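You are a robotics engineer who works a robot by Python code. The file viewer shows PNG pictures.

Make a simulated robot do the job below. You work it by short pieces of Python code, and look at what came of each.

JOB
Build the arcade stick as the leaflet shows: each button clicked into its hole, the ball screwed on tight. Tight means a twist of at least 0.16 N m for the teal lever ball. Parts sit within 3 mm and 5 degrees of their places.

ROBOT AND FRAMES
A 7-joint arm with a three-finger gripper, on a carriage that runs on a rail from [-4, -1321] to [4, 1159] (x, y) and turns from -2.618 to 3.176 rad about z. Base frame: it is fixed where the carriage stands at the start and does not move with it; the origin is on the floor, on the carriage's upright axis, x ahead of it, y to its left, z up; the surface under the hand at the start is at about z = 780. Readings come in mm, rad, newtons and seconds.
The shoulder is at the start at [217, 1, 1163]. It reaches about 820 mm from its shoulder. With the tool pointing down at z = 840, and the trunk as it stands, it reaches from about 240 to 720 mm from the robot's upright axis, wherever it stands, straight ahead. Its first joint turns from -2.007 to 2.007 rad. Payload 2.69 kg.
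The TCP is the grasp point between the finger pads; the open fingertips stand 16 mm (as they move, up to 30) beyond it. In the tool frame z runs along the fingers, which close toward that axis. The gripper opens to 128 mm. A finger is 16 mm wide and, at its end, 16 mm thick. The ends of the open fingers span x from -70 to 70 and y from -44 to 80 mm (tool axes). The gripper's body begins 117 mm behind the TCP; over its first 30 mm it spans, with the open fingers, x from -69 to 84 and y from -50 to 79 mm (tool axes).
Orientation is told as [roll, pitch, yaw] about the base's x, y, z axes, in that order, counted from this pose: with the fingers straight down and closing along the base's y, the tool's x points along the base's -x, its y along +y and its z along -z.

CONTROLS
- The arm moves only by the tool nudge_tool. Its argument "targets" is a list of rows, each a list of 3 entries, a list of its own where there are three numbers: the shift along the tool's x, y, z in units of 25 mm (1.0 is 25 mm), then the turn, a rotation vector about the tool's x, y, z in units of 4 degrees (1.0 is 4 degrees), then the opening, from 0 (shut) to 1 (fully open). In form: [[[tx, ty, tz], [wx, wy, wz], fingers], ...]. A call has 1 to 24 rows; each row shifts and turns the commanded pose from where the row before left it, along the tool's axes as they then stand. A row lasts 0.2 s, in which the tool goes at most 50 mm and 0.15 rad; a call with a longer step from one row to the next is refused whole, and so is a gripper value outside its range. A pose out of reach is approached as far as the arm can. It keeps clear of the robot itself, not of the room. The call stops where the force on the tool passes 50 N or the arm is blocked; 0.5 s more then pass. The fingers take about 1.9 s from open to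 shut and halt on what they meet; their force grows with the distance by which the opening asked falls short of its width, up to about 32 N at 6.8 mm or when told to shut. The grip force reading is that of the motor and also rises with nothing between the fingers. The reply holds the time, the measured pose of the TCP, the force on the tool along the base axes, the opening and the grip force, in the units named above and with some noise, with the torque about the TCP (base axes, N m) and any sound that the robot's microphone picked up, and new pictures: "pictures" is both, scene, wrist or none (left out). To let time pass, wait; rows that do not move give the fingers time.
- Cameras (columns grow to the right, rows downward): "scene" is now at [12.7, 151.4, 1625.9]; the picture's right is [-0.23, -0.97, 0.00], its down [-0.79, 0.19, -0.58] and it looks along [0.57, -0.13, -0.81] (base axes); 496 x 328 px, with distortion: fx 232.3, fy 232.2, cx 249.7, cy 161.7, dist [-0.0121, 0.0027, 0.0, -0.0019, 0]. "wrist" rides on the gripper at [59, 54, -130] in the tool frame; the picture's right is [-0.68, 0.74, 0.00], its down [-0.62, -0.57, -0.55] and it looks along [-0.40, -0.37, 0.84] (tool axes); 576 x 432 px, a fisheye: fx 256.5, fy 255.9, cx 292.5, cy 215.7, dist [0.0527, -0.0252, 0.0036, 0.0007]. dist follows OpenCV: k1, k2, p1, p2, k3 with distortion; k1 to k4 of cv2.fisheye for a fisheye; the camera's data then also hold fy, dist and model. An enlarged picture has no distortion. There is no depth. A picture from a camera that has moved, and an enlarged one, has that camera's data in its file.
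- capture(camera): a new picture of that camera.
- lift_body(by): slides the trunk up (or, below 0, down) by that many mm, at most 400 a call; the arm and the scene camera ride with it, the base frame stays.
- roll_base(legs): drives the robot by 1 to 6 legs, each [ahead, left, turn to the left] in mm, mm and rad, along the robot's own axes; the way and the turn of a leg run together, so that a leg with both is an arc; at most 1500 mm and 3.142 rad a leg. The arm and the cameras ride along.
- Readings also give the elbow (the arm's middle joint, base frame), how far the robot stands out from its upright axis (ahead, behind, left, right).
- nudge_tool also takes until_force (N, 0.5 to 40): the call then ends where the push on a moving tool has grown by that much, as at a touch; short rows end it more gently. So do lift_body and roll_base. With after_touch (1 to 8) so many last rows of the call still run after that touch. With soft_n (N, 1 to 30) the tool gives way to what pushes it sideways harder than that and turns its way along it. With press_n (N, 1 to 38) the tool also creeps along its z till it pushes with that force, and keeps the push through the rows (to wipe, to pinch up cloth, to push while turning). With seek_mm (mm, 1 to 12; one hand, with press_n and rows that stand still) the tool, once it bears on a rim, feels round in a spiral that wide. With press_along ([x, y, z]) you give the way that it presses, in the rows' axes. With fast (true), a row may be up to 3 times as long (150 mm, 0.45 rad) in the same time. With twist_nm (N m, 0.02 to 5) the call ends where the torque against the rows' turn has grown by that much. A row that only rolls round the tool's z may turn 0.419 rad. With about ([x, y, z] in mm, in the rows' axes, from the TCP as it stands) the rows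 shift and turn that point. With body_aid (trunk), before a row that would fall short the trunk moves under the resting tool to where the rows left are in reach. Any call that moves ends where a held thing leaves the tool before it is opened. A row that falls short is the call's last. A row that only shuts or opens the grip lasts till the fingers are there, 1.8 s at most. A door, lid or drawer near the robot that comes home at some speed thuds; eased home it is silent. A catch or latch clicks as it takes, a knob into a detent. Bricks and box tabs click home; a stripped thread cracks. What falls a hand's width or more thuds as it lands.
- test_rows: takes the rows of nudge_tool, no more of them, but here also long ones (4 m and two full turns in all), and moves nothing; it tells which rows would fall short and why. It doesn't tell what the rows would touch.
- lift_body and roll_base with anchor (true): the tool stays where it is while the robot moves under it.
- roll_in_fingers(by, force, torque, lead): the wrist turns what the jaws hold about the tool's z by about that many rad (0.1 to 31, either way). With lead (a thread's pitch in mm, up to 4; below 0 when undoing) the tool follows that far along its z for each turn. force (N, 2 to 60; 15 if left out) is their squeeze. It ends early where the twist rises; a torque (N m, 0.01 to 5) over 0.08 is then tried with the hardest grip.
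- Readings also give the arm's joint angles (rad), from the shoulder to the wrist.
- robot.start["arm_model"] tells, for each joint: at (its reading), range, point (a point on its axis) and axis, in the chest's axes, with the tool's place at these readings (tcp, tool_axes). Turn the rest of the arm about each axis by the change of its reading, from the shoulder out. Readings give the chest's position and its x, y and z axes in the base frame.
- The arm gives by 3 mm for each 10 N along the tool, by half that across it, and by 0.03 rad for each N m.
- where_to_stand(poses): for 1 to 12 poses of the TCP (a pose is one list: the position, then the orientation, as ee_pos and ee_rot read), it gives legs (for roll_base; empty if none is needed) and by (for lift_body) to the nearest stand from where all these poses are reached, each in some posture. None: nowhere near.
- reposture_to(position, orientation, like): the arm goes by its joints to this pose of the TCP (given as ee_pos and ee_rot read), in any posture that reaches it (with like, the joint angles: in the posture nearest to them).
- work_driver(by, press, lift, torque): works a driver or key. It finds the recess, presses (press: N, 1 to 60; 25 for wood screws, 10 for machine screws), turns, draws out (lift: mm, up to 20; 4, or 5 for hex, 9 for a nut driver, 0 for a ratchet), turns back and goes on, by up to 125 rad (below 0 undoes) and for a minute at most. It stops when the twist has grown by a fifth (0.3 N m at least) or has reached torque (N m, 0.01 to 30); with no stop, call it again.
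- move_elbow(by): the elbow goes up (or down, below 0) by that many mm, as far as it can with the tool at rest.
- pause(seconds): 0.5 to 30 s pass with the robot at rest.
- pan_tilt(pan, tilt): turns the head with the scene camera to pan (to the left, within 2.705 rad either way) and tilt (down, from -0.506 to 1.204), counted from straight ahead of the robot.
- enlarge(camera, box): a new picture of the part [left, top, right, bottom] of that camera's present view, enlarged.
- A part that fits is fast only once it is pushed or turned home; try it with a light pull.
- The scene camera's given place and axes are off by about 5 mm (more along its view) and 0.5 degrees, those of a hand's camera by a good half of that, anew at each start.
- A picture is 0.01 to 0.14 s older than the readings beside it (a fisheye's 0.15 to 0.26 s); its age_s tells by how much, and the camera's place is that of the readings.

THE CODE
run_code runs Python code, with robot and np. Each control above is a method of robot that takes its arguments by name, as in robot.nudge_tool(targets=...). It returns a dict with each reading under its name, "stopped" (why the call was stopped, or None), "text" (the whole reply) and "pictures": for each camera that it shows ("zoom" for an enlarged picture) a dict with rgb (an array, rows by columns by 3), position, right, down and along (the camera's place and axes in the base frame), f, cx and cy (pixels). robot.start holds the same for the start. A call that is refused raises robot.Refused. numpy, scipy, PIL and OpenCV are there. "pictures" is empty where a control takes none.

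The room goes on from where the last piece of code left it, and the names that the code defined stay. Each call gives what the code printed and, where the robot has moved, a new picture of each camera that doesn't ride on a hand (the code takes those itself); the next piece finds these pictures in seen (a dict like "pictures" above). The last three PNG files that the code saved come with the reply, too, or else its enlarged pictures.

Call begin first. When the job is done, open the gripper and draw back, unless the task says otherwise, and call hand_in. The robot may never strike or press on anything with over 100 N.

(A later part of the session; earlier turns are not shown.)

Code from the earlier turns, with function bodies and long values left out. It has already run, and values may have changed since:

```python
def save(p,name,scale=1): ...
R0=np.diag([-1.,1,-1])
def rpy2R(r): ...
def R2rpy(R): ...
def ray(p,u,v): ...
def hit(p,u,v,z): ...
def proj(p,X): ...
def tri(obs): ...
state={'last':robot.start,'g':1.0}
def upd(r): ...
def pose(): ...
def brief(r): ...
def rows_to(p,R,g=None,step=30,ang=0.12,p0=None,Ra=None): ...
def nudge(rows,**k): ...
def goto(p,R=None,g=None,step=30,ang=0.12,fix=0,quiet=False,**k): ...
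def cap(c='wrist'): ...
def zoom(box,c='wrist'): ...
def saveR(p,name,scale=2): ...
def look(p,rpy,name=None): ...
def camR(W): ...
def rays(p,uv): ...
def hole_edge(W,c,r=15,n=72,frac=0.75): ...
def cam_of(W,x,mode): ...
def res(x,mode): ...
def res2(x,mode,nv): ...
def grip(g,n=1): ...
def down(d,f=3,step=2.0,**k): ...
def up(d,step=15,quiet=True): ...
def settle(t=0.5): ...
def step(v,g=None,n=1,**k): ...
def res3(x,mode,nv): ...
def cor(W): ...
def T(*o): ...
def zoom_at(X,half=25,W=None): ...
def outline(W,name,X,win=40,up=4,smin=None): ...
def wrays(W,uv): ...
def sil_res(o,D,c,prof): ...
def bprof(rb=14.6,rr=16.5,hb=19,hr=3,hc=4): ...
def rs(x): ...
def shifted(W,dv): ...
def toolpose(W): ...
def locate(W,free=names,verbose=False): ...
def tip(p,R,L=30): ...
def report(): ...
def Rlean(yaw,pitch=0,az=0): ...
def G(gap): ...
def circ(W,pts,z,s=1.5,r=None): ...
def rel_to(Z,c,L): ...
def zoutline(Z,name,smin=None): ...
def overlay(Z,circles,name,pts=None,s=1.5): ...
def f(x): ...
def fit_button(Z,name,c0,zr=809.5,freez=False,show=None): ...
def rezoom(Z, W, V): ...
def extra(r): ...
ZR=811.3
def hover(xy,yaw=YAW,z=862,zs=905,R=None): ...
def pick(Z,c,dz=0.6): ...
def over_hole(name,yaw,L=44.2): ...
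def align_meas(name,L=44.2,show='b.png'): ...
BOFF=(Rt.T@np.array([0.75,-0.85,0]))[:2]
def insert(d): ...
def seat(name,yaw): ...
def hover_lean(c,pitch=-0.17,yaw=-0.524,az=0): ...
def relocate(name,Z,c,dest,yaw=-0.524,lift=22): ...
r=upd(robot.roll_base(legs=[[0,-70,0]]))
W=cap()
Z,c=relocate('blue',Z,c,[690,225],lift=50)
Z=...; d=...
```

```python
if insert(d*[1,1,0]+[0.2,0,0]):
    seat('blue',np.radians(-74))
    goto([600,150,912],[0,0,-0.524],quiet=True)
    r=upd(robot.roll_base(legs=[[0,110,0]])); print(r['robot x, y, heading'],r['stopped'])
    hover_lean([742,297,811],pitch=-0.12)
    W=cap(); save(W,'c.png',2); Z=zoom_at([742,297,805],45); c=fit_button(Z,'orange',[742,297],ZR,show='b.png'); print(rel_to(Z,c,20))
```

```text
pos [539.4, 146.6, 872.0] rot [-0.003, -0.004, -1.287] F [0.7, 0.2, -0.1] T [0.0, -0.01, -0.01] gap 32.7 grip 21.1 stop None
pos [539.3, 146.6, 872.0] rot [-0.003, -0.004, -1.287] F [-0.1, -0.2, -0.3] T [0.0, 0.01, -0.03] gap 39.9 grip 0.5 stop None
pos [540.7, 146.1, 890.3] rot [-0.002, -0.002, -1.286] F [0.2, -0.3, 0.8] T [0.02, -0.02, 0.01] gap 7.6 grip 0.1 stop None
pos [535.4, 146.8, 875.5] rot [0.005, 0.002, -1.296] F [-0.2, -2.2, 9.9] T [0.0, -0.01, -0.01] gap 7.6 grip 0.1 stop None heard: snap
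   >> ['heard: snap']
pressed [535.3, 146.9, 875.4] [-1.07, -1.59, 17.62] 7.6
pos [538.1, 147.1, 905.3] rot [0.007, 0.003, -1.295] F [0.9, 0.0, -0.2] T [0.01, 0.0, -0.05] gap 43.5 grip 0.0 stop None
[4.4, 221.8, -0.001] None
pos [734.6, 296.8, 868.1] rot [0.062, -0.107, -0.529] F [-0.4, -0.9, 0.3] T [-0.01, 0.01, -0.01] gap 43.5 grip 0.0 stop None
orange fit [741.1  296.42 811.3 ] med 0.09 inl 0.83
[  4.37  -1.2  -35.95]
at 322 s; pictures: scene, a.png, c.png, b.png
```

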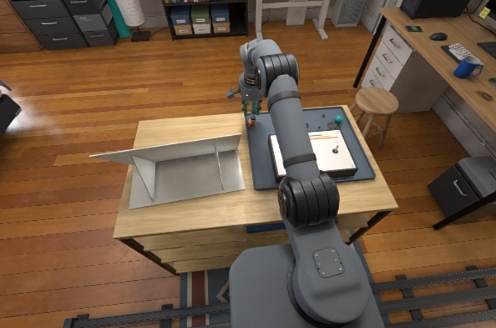

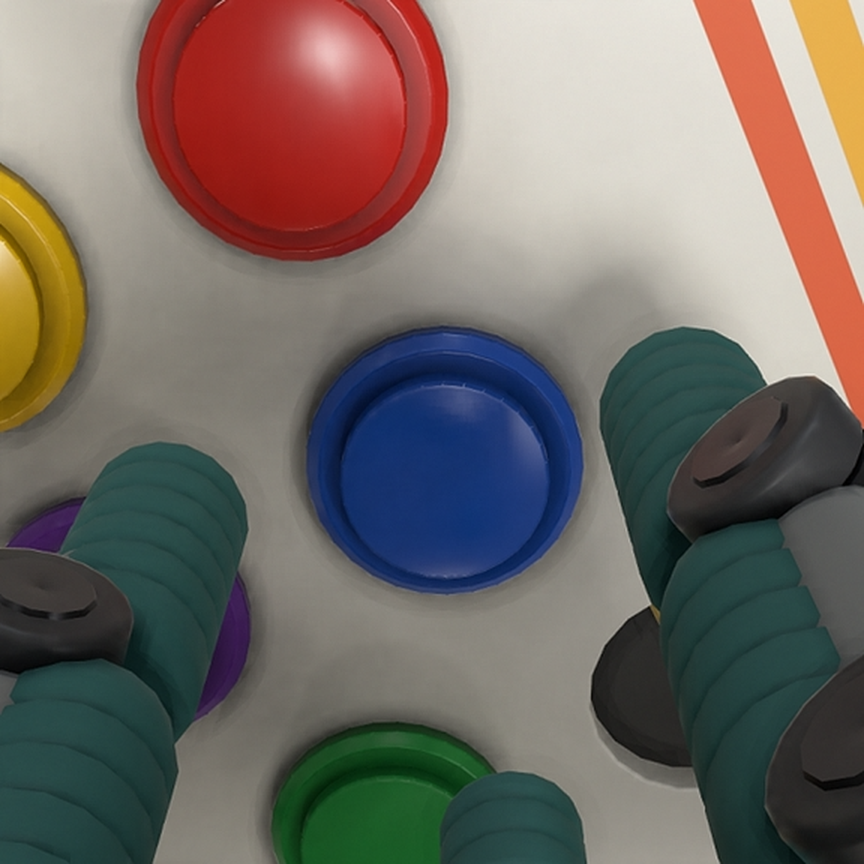

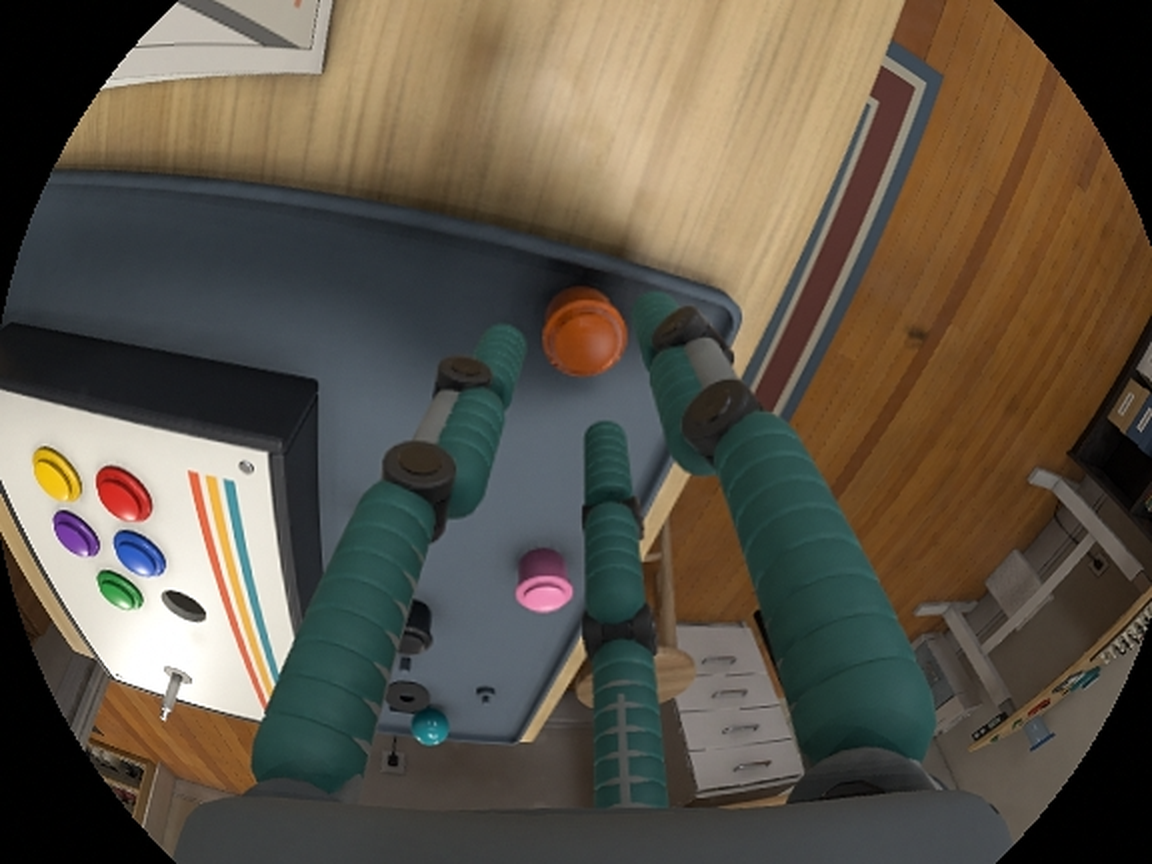

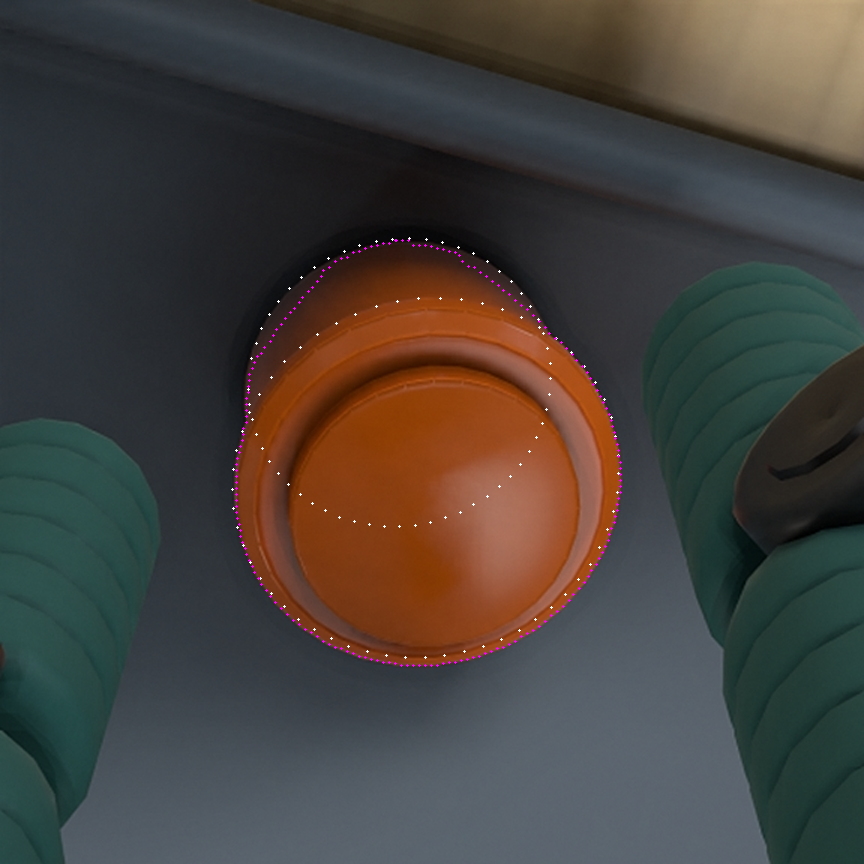

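```python
R=Rlean(-1.047,-0.12); goto(np.array([741,296.4,811])-R[:,2]*57,R,fix=1); settle()
Z=zoom_at([742,297,805],45); c=fit_button(Z,'orange',[742,297],ZR,show='a.png')
Z,c=relocate('orange',Z,c,[690,235],lift=25)
```

```text
pos [734.0, 295.1, 866.7] rot [0.105, -0.059, -1.051] F [-0.5, -0.3, 0.4] T [0.01, 0.01, -0.01] gap 43.5 grip 0.0 stop None
orange fit [741.02 295.78 811.3 ] med 0.11 inl 0.85
pos [738.8, 292.8, 829.1] rot [0.105, -0.059, -1.051] F [-0.4, -0.1, 0.2] T [0.04, -0.01, 0.0] gap 43.5 grip 0.1 stop None
pos [740.9, 293.7, 831.0] rot [0.101, -0.067, -1.051] F [0.3, 0.1, 0.0] T [-0.01, 0.01, -0.02] gap 32.6 grip 10.4 stop None
pos [687.7, 234.0, 856.5] rot [0.096, -0.064, -1.048] F [0.0, -0.2, 0.1] T [0.01, 0.03, 0.03] gap 32.6 grip 11.9 stop None
pos [687.6, 234.5, 830.0] rot [0.096, -0.064, -1.048] F [-0.4, -0.5, 0.2] T [0.0, 0.01, -0.01] gap 32.6 grip 11.9 stop stopped in row 7: the force on the tool changed by as much as was asked; the commanded pose now lies on the row's line, as far along as the tool got
   >> ["stopped in row 7: the force on the tool changed by as much as was asked; the commanded pose now lies on the row's line, as far along as the tool got"]
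pos [687.6, 234.4, 830.0] rot [0.096, -0.064, -1.048] F [-1.2, 0.4, -0.3] T [-0.01, -0.01, 0.0] gap 43.6 grip 0.5 stop None
pos [689.7, 234.4, 861.9] rot [-0.001, -0.003, -0.527] F [0.0, -0.6, -1.3] T [-0.01, 0.01, 0.02] gap 43.6 grip 0.0 stop None
orange fit [689.88 234.25 811.3 ] med 0.12 inl 0.98
at 338 s; pictures: scene, a.png, b.png
```

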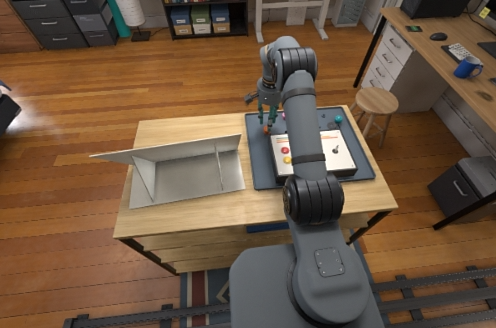

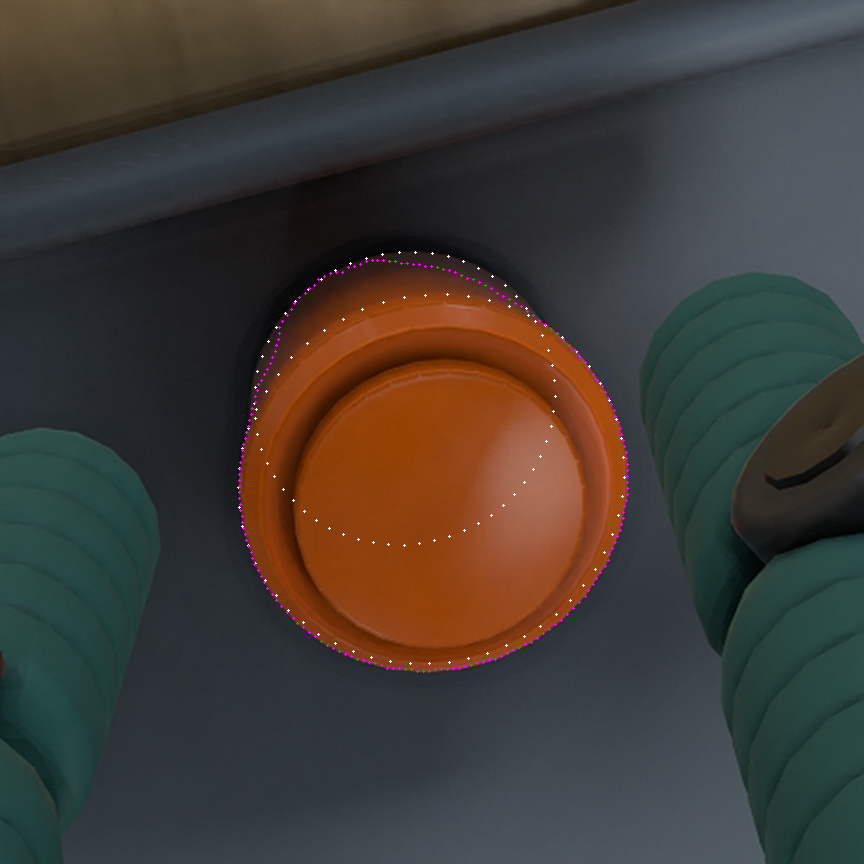

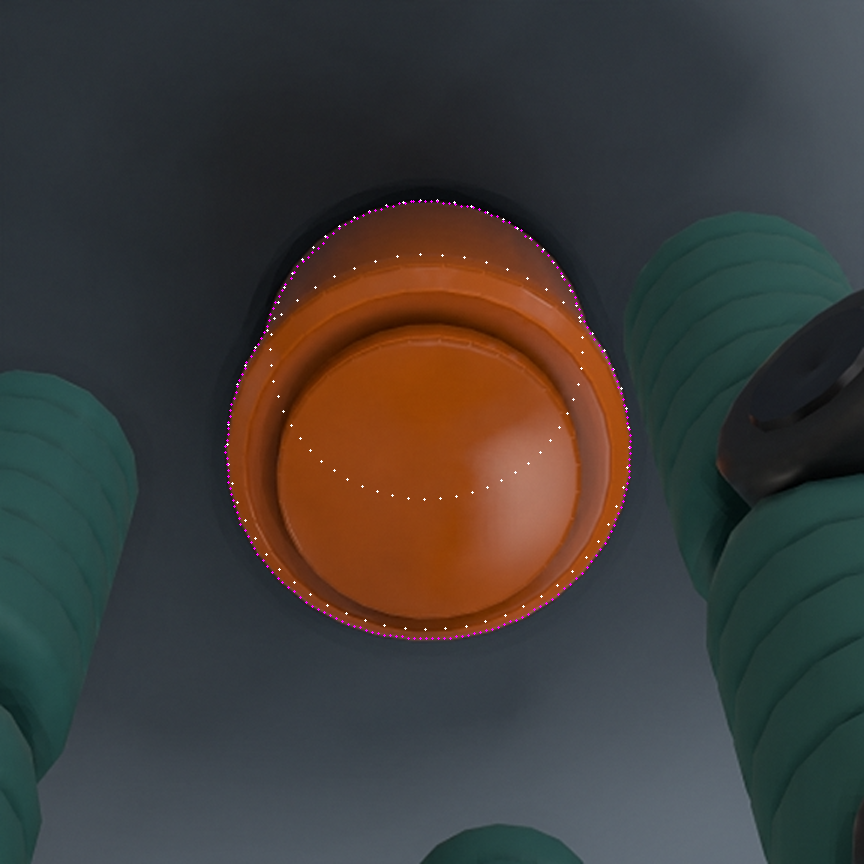

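```python
if pick(Z,c,dz=0.3):
    r=upd(robot.roll_base(legs=[[0,-110,0]])); print(r['robot x, y, heading'],r['stopped'])
    d,Z=over_hole('orange',np.radians(-65),L=state['zgrasp']-788)
```

```text
pos [689.6, 234.3, 832.2] rot [-0.001, -0.003, -0.526] F [-0.5, -0.3, 0.3] T [0.04, 0.03, 0.03] gap 43.6 grip 0.0 stop None
pos [689.6, 234.3, 832.3] rot [-0.001, -0.003, -0.526] F [-0.4, -0.4, -0.9] T [0.03, 0.0, 0.01] gap 32.9 grip 18.8 stop None
pos [690.8, 234.7, 904.1] rot [-0.001, -0.003, -0.526] F [0.3, -0.1, -0.5] T [0.01, 0.02, 0.02] gap 32.7 grip 18.4 stop None
[1.6, 112.9, 0.0] None
pos [554.4, 101.4, 888.3] rot [-0.001, 0.0, -1.134] F [-0.2, -0.2, 0.6] T [-0.01, 0.0, 0.02] gap 32.7 grip 18.7 stop None
hole [554.08 101.85 840.3 ] n 29 med 0.05 btn [553.88 100.63 844.7 ] delta [ 0.2   1.22 -4.4 ]
at 348 s; pictures: scene, b.png
```

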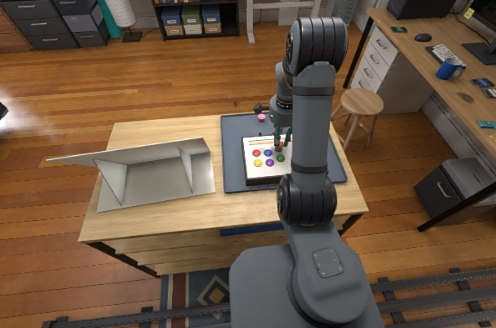

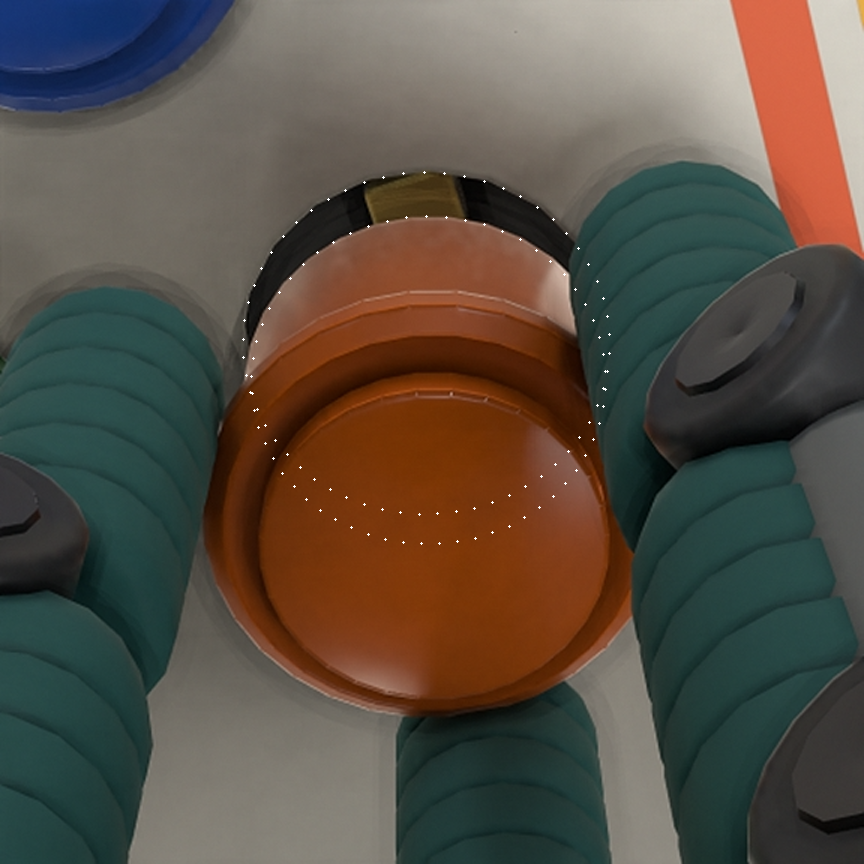

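```python
if insert(d*[1,1,0]+[0.1,0.1,0]):
    seat('orange',np.radians(-65))
    r=goto([660,159,905],[0,0,-1.05]); settle()
    W=cap(); save(W,'c.png',2)
    r=robot.enlarge(camera='scene',box=[242,135,302,180]); save(r['pictures']['zoom'],'b.png',2)
```

```text
pos [554.6, 103.1, 871.8] rot [-0.003, 0.002, -1.134] F [-2.2, 0.7, 0.0] T [-0.01, 0.09, 0.02] gap 32.7 grip 18.6 stop None
pos [555.5, 102.9, 873.6] rot [0.001, -0.001, -1.134] F [-0.7, 0.0, 0.7] T [0.03, -0.04, -0.02] gap 39.3 grip 0.0 stop None
pos [555.2, 102.3, 889.8] rot [0.001, -0.001, -1.134] F [0.6, 0.3, 0.0] T [0.01, -0.02, 0.0] gap 7.3 grip 0.1 stop None
pos [555.0, 103.2, 875.7] rot [0.002, -0.001, -1.133] F [-0.5, -0.3, 2.8] T [0.0, 0.03, -0.01] gap 7.3 grip 0.1 stop stopped in row 18: the force on the tool changed by as much as was asked; the commanded pose now lies on the row's line, as far along as the tool got heard: snap
   >> ['heard: snap', "stopped in row 18: the force on the tool changed by as much as was asked; the commanded pose now lies on the row's line, as far along as the tool got"]
pressed [554.8, 103.1, 875.4] [0.63, -0.11, 17.82] 7.3
pos [553.6, 101.2, 904.6] rot [0.003, 0.0, -1.134] F [-0.2, -0.7, 0.1] T [-0.02, -0.01, -0.02] gap 44.6 grip 0.1 stop None
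pos [658.2, 160.0, 905.6] rot [-0.007, -0.002, -1.052] F [-0.1, -1.0, 0.1] T [0.02, 0.0, 0.0] gap 44.6 grip 0.1 stop None
at 366 s; pictures: scene, a.png, c.png, b.png
```

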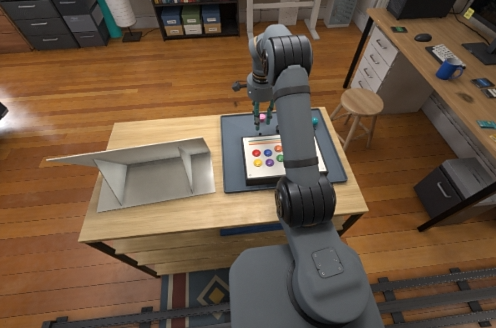

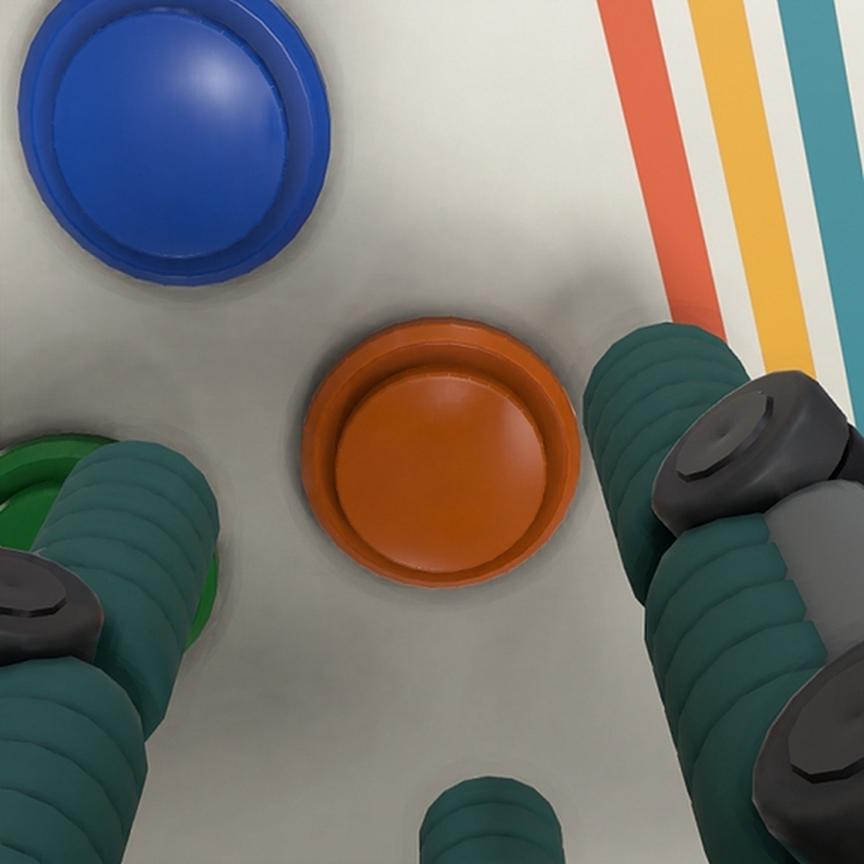

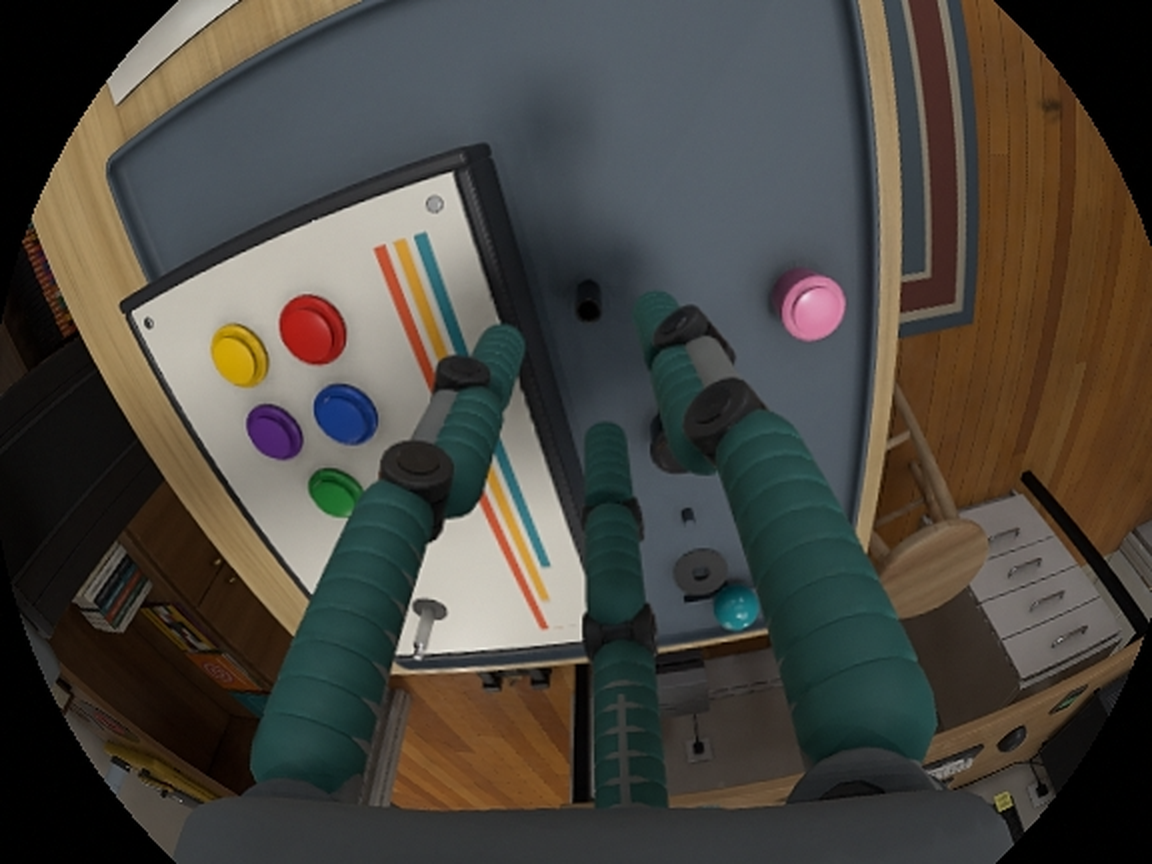

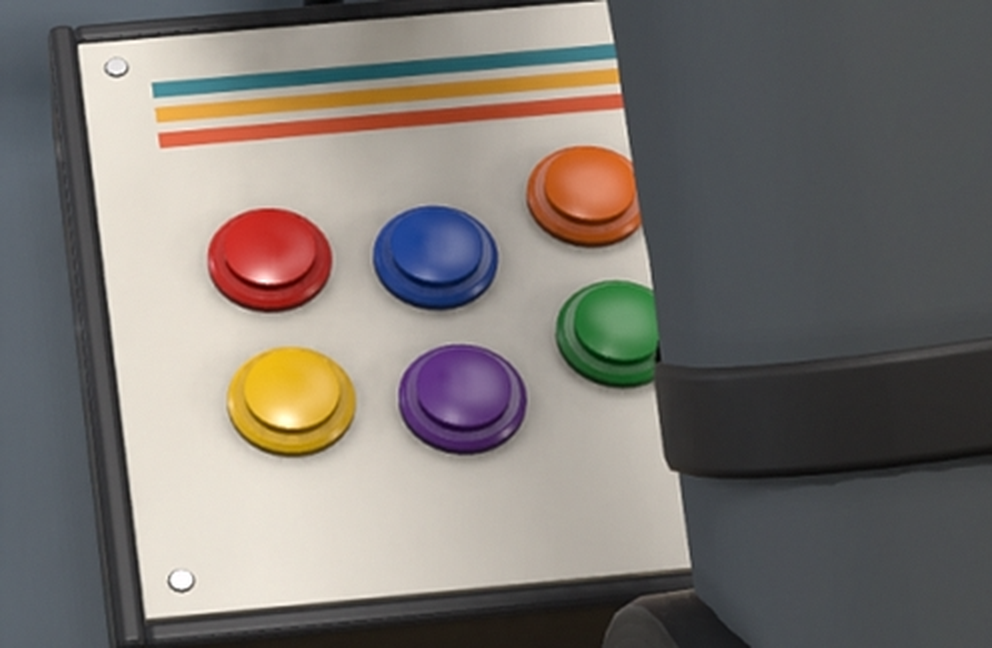

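```python
grip(G(26))
goto([660,159,890],[0,0,-np.pi/2],quiet=True); settle(); Zs1=zoom_at([660,159,802],24); save(Zs1,'a.png',1.5)
goto([660,159,890],[0,0,0.524],quiet=True)
goto([660,159,862],[0,0,0.524],fix=1); settle(); Zs2=zoom_at([660,159,802],24); save(Zs2,'b.png',1.5); save(cap(),'c.png',2)
```

```text
pos [658.0, 159.9, 905.8] rot [-0.004, -0.002, -1.052] F [0.1, 0.3, 0.6] T [-0.01, -0.01, -0.02] gap 26.4 grip 0.1 stop None
pos [660.5, 160.3, 863.7] rot [0.004, -0.004, 0.527] F [0.7, -0.3, -0.1] T [-0.02, -0.02, -0.02] gap 26.4 grip 0.1 stop None
at 375 s; pictures: scene, a.png, b.png, c.png
```

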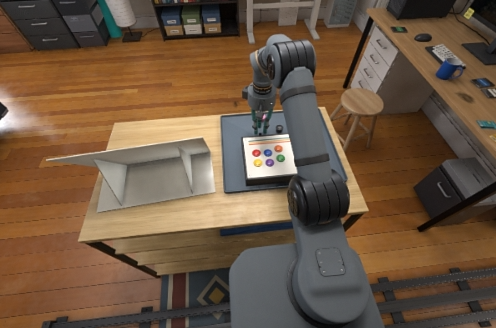

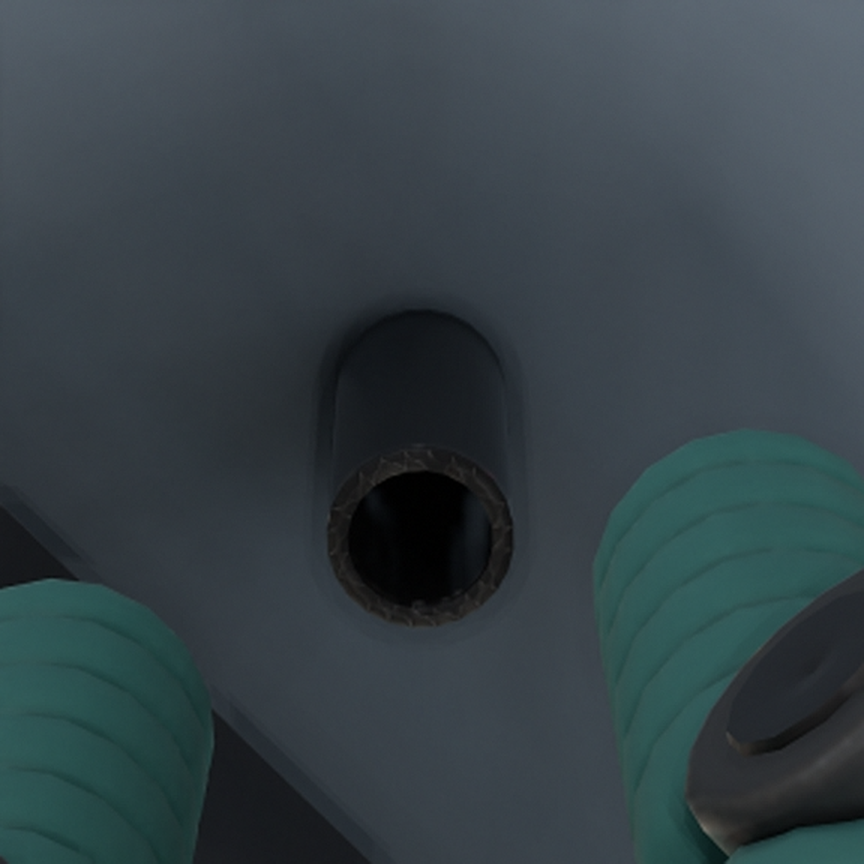

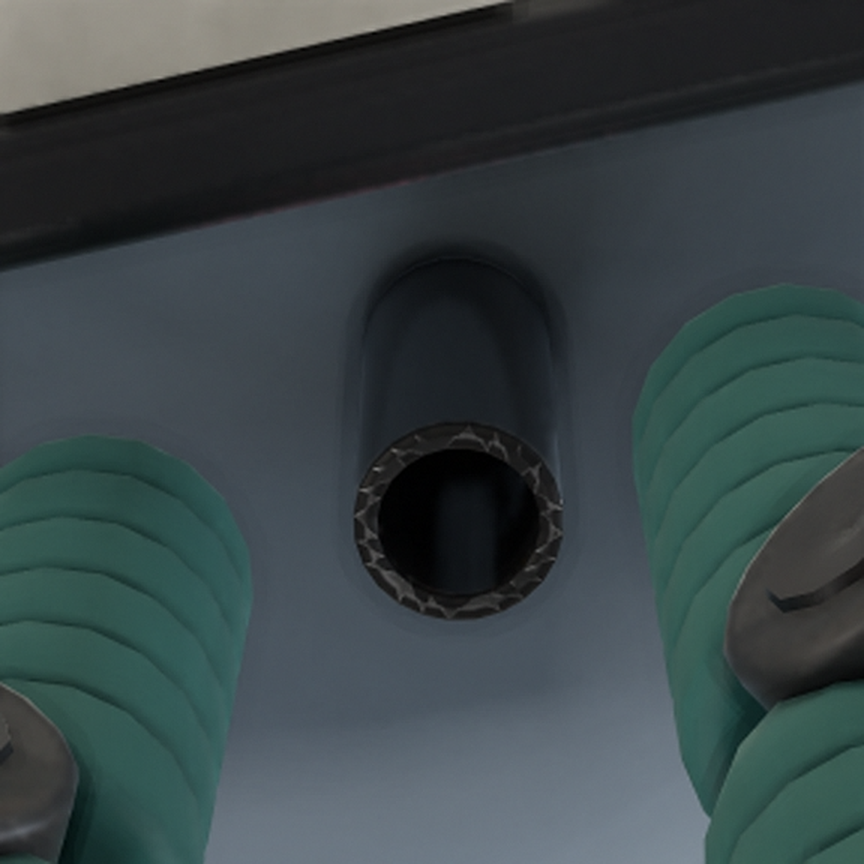

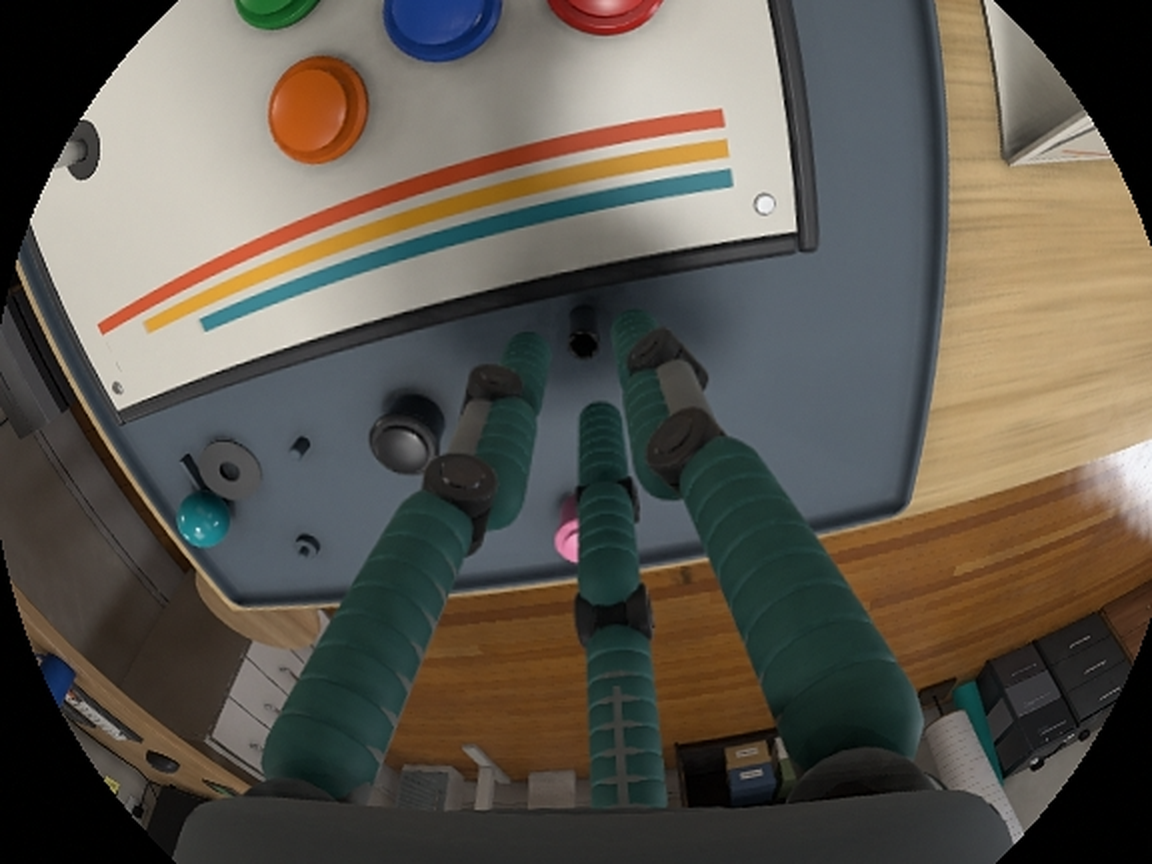

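```python
def T15(*o): return tri([(p,(u+.5)/1.5-.5,(v+.5)/1.5-.5) for p,u,v in o])
top,e=T15((Zs1,421,536),(Zs2,459,520)); print(top,e)
print('out',circ(Zs2,[(354,520),(564,520),(459,421),(459,619)],top[2]),'in',circ(Zs2,[(379,520),(540,520),(459,449),(459,595)],top[2]))
for z in (786,788,790): print(circ(Zs2,[(450,258),(362,340),(552,330),(392,280),(515,277)],z))
for z in (786,788,790): print(circ(Zs1,[(420,310),(335,385),(505,385),(362,332),(480,334)],z))
print('case edge',hit(Zs2,0,268/1.5,840),hit(Zs2,575,80/1.5,840))
```

```text
[659.06 160.15 819.28] [0.86, 0.86]
out (array([658.87, 160.95, 819.28,   6.16]), np.float64(0.05)) in (array([658.95, 160.96, 819.28,   4.64]), np.float64(0.06))
(array([661.17, 160.47, 786.  ,   6.48]), np.float64(0.09))
(array([660.42, 160.62, 788.  ,   6.42]), np.float64(0.09))
(array([659.67, 160.78, 790.  ,   6.36]), np.float64(0.09))
(array([657.67, 157.89, 786.  ,   6.39]), np.float64(0.0))
(array([658.15, 158.4 , 788.  ,   6.33]), np.float64(0.0))
(array([658.63, 158.91, 790.  ,   6.28]), np.float64(0.0))
case edge [631.98 143.76 840.  ] [631.98 186.39 840.  ]
at 375 s; pictures: none, as the robot has not moved
```

```python
grip(G(21))
p,R=toolpose(Zs2); d=np.array([659.6,160.9,805.0])-tip(p,R,27); print(d)
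step([d[0]+0.3,d[1],0]); r=step([0,0,-12],n=4,until_force=3); brief(r); settle()
Z=zoom_at([660,160,810],30); save(Z,'a.png',1.5); print(tip(*toolpose(Z),27)); overlay(Z,[(tip(*toolpose(Z),toolpose(Z)[0][2]-818)+[0,0,0],6.2)],'a.png')
```

```text
pos [660.6, 160.2, 863.5] rot [0.004, -0.004, 0.527] F [-1.0, -0.5, 0.5] T [0.03, -0.02, -0.01] gap 21.8 grip 0.4 stop None
[ -0.89  -0.3  -30.24]
pos [661.8, 158.6, 850.7] rot [0.004, -0.003, 0.527] F [0.0, -0.7, 0.8] T [0.0, 0.02, -0.02] gap 21.1 grip 0.0 stop None
[660.75 159.52 824.24]
at 378 s; pictures: scene, a.png
```

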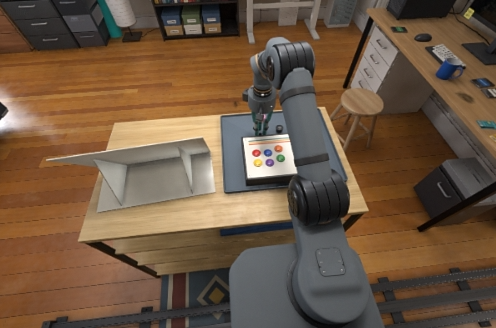

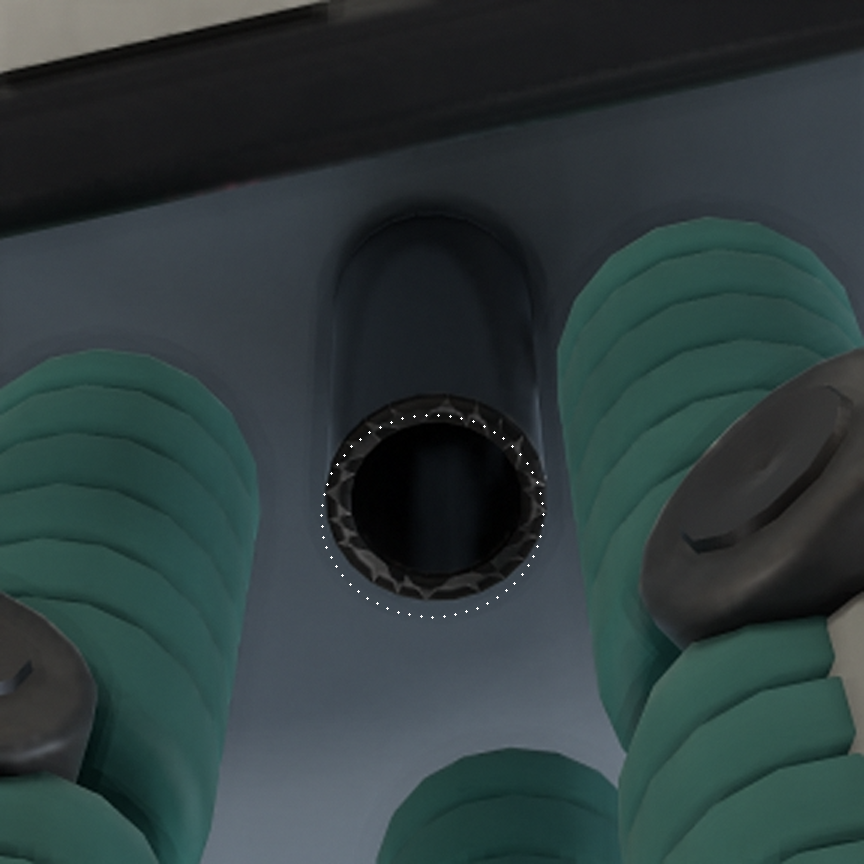

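```python
step([-1.3,0.5,0]); r=step([0,0,-19],n=8,until_force=2.5); brief(r); settle()
Z=zoom_at([660,160,810],30); p,R=toolpose(Z); print(tip(p,R,27)); overlay(Z,[(p+R@np.array([*BOFF,p[2]-818]),6.2),(p+R@np.array([*BOFF,p[2]-789]),6.2)],'a.png')
```

```text
pos [658.6, 159.8, 831.5] rot [0.004, -0.003, 0.527] F [-0.9, 0.1, -0.6] T [0.03, 0.01, 0.03] gap 21.1 grip 0.3 stop None
[658.82 160.53 805.11]
at 380 s; pictures: scene, a.png
```

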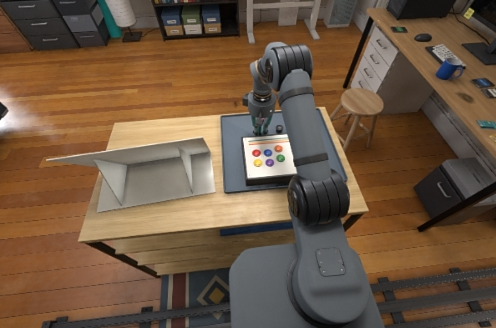

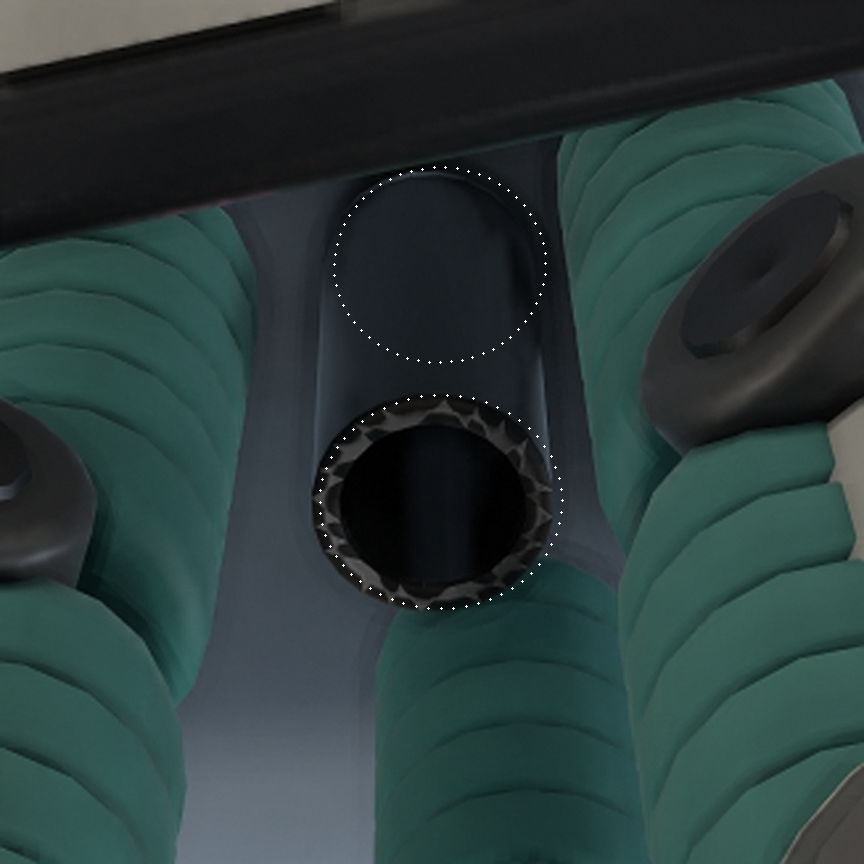

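```python
grip(G(8)); r=settle(); brief(r); zg=r['ee_pos'][2]
Z=zoom_at([660,160,810],30); p,R=toolpose(Z); overlay(Z,[(p+R@np.array([*BOFF,p[2]-818]),6.2),(p+R@np.array([*BOFF,p[2]-789]),6.2)],'a.png')
r=step([0,0,95],n=6); brief(r)
r=upd(robot.roll_base(legs=[[0,-110,0]])); print(r['robot x, y, heading'],r['stopped'])
goto([540,15,935],[0,0,0.524]); settle()
W=cap(); save(W,'c.png',2); Z=zoom_at(tip(*pose(),35),30); save(Z,'b.png',1.5); Zsl=Z
```

```text
pos [658.5, 159.7, 831.7] rot [0.004, -0.004, 0.527] F [-0.7, 0.2, -0.2] T [0.02, 0.0, -0.01] gap 11.7 grip 13.3 stop None
pos [658.5, 159.7, 831.7] rot [0.004, -0.004, 0.527] F [-0.6, 0.2, 0.1] T [-0.01, -0.03, 0.0] gap 11.7 grip 13.4 stop None
pos [660.2, 160.6, 926.0] rot [0.004, -0.004, 0.527] F [0.2, 0.4, -0.9] T [0.02, 0.0, -0.04] gap 11.7 grip 13.1 stop None
[1.3, 3.3, -0.004] None
pos [542.2, 13.8, 936.6] rot [-0.002, -0.005, 0.526] F [0.2, 0.2, -0.4] T [0.05, 0.02, -0.01] gap 11.7 grip 13.8 stop None
at 387 s; pictures: scene, a.png, c.png, b.png
```

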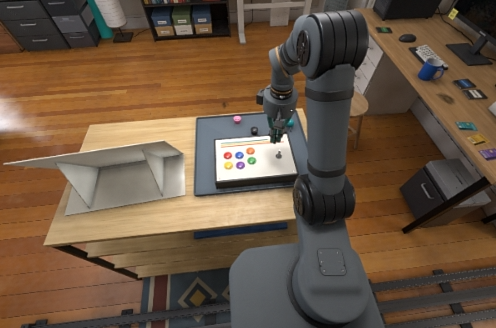

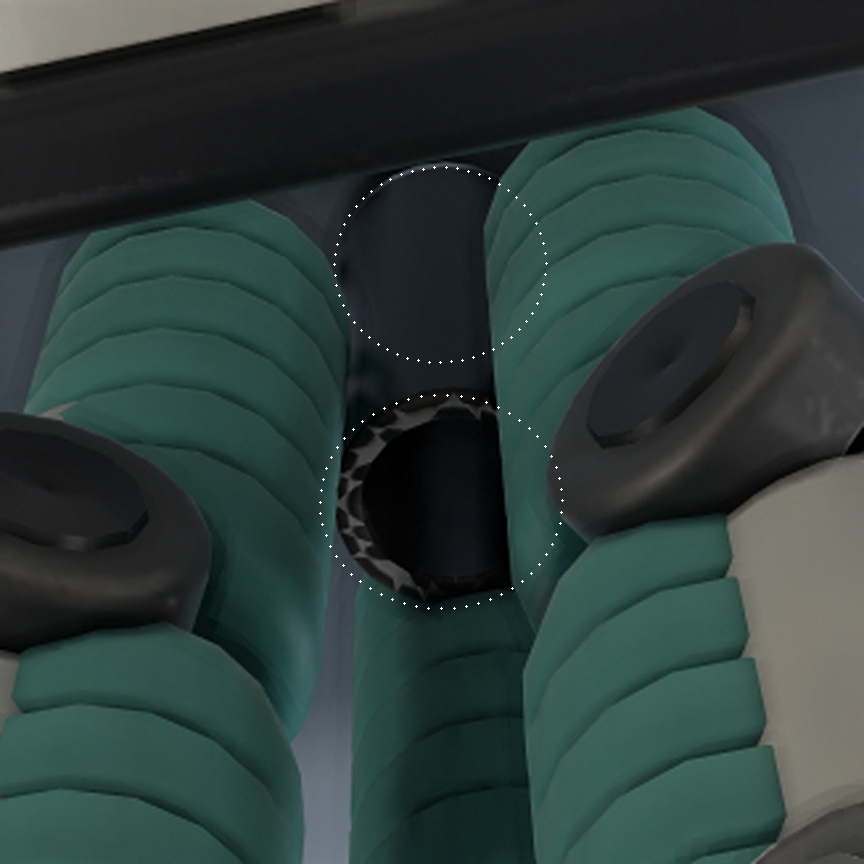

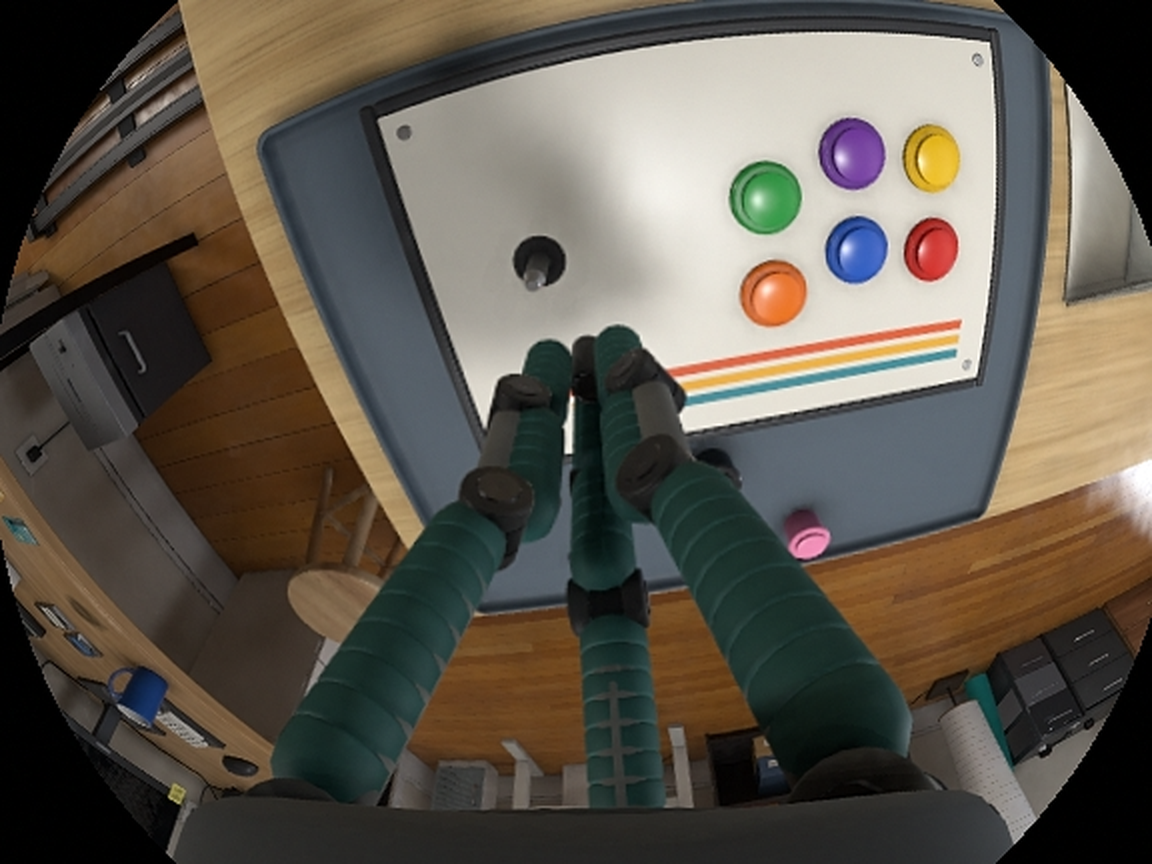

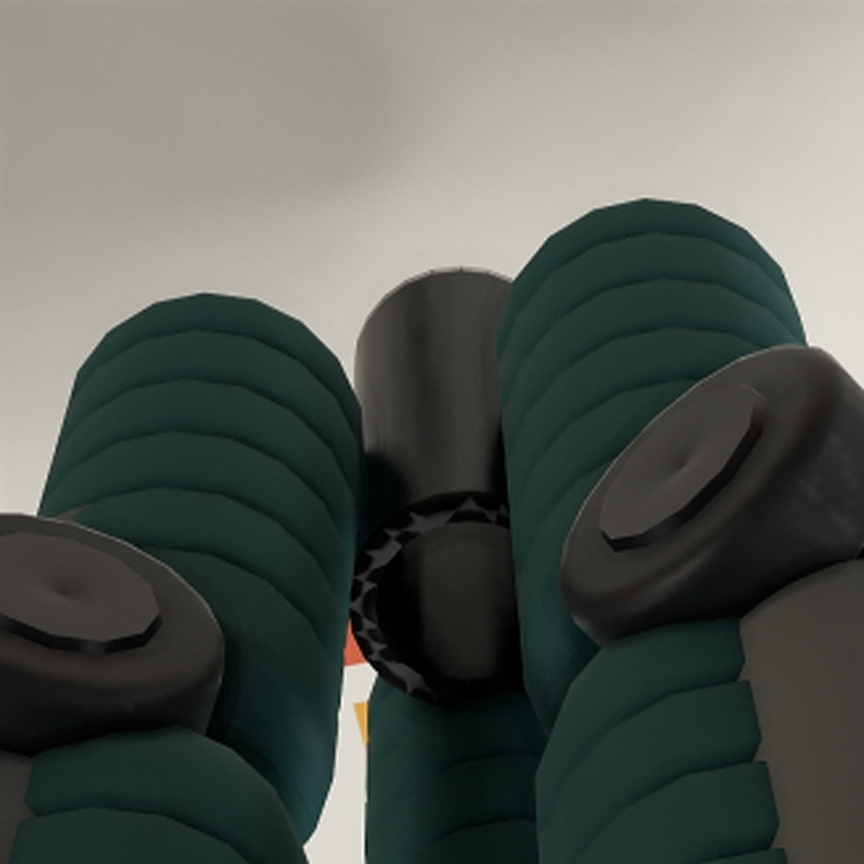

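```python
def toolframe(Z):
    # the same picture with its camera told in tool axes, z flipped so that height = -L
    p,R=toolpose(Z); M=R0@R.T; Q=dict(Z); Q.update(position=M@(Z['position']-p),right=M@Z['right'],down=M@Z['down'],along=M@Z['along']); return Q
Q=toolframe(Zsl)
for L in (12.7,13.7,14.7): print('top',circ(Q,[(352,600),(455,492),(372,538),(440,702),(375,670),(500,497)],-L))
for L in (42.2,43.2,44.2): print('bot',circ(Q,[(445,268),(357,352),(380,300),(500,277),(410,275)],-L,r=6.15))
print('BOFF in these axes',R0@np.r_[BOFF,0])
Zs=zoom_at([518,-1,858],22); save(Zs,'a.png',1.5)
goto([518,-1,935],[0,0,0.524],quiet=True); goto([518,-1,876+8+43.2],[0,0,0.524],fix=1); settle()
Z=zoom_at([518,-1,865],30); save(Z,'b.png',1.5)
```

```text
top (array([  0.88,   0.94, -12.7 ,   6.14]), np.float64(0.16))
top (array([  1.29,   0.58, -13.7 ,   6.18]), np.float64(0.16))
top (array([  1.69,   0.22, -14.7 ,   6.22]), np.float64(0.16))
bot (array([  0.86,   0.31, -42.2 ,   6.15]), np.float64(0.18))
bot (array([  1.16,   0.01, -43.2 ,   6.15]), np.float64(0.17))
bot (array([  1.45,  -0.28, -44.2 ,   6.15]), np.float64(0.17))
BOFF in these axes [ 1.07 -0.36  0.  ]
pos [519.2, -0.5, 928.2] rot [-0.008, 0.003, 0.523] F [-0.5, -0.3, 0.2] T [0.02, 0.02, 0.03] gap 11.7 grip 12.7 stop None
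at 389 s; pictures: scene, a.png, b.png
```

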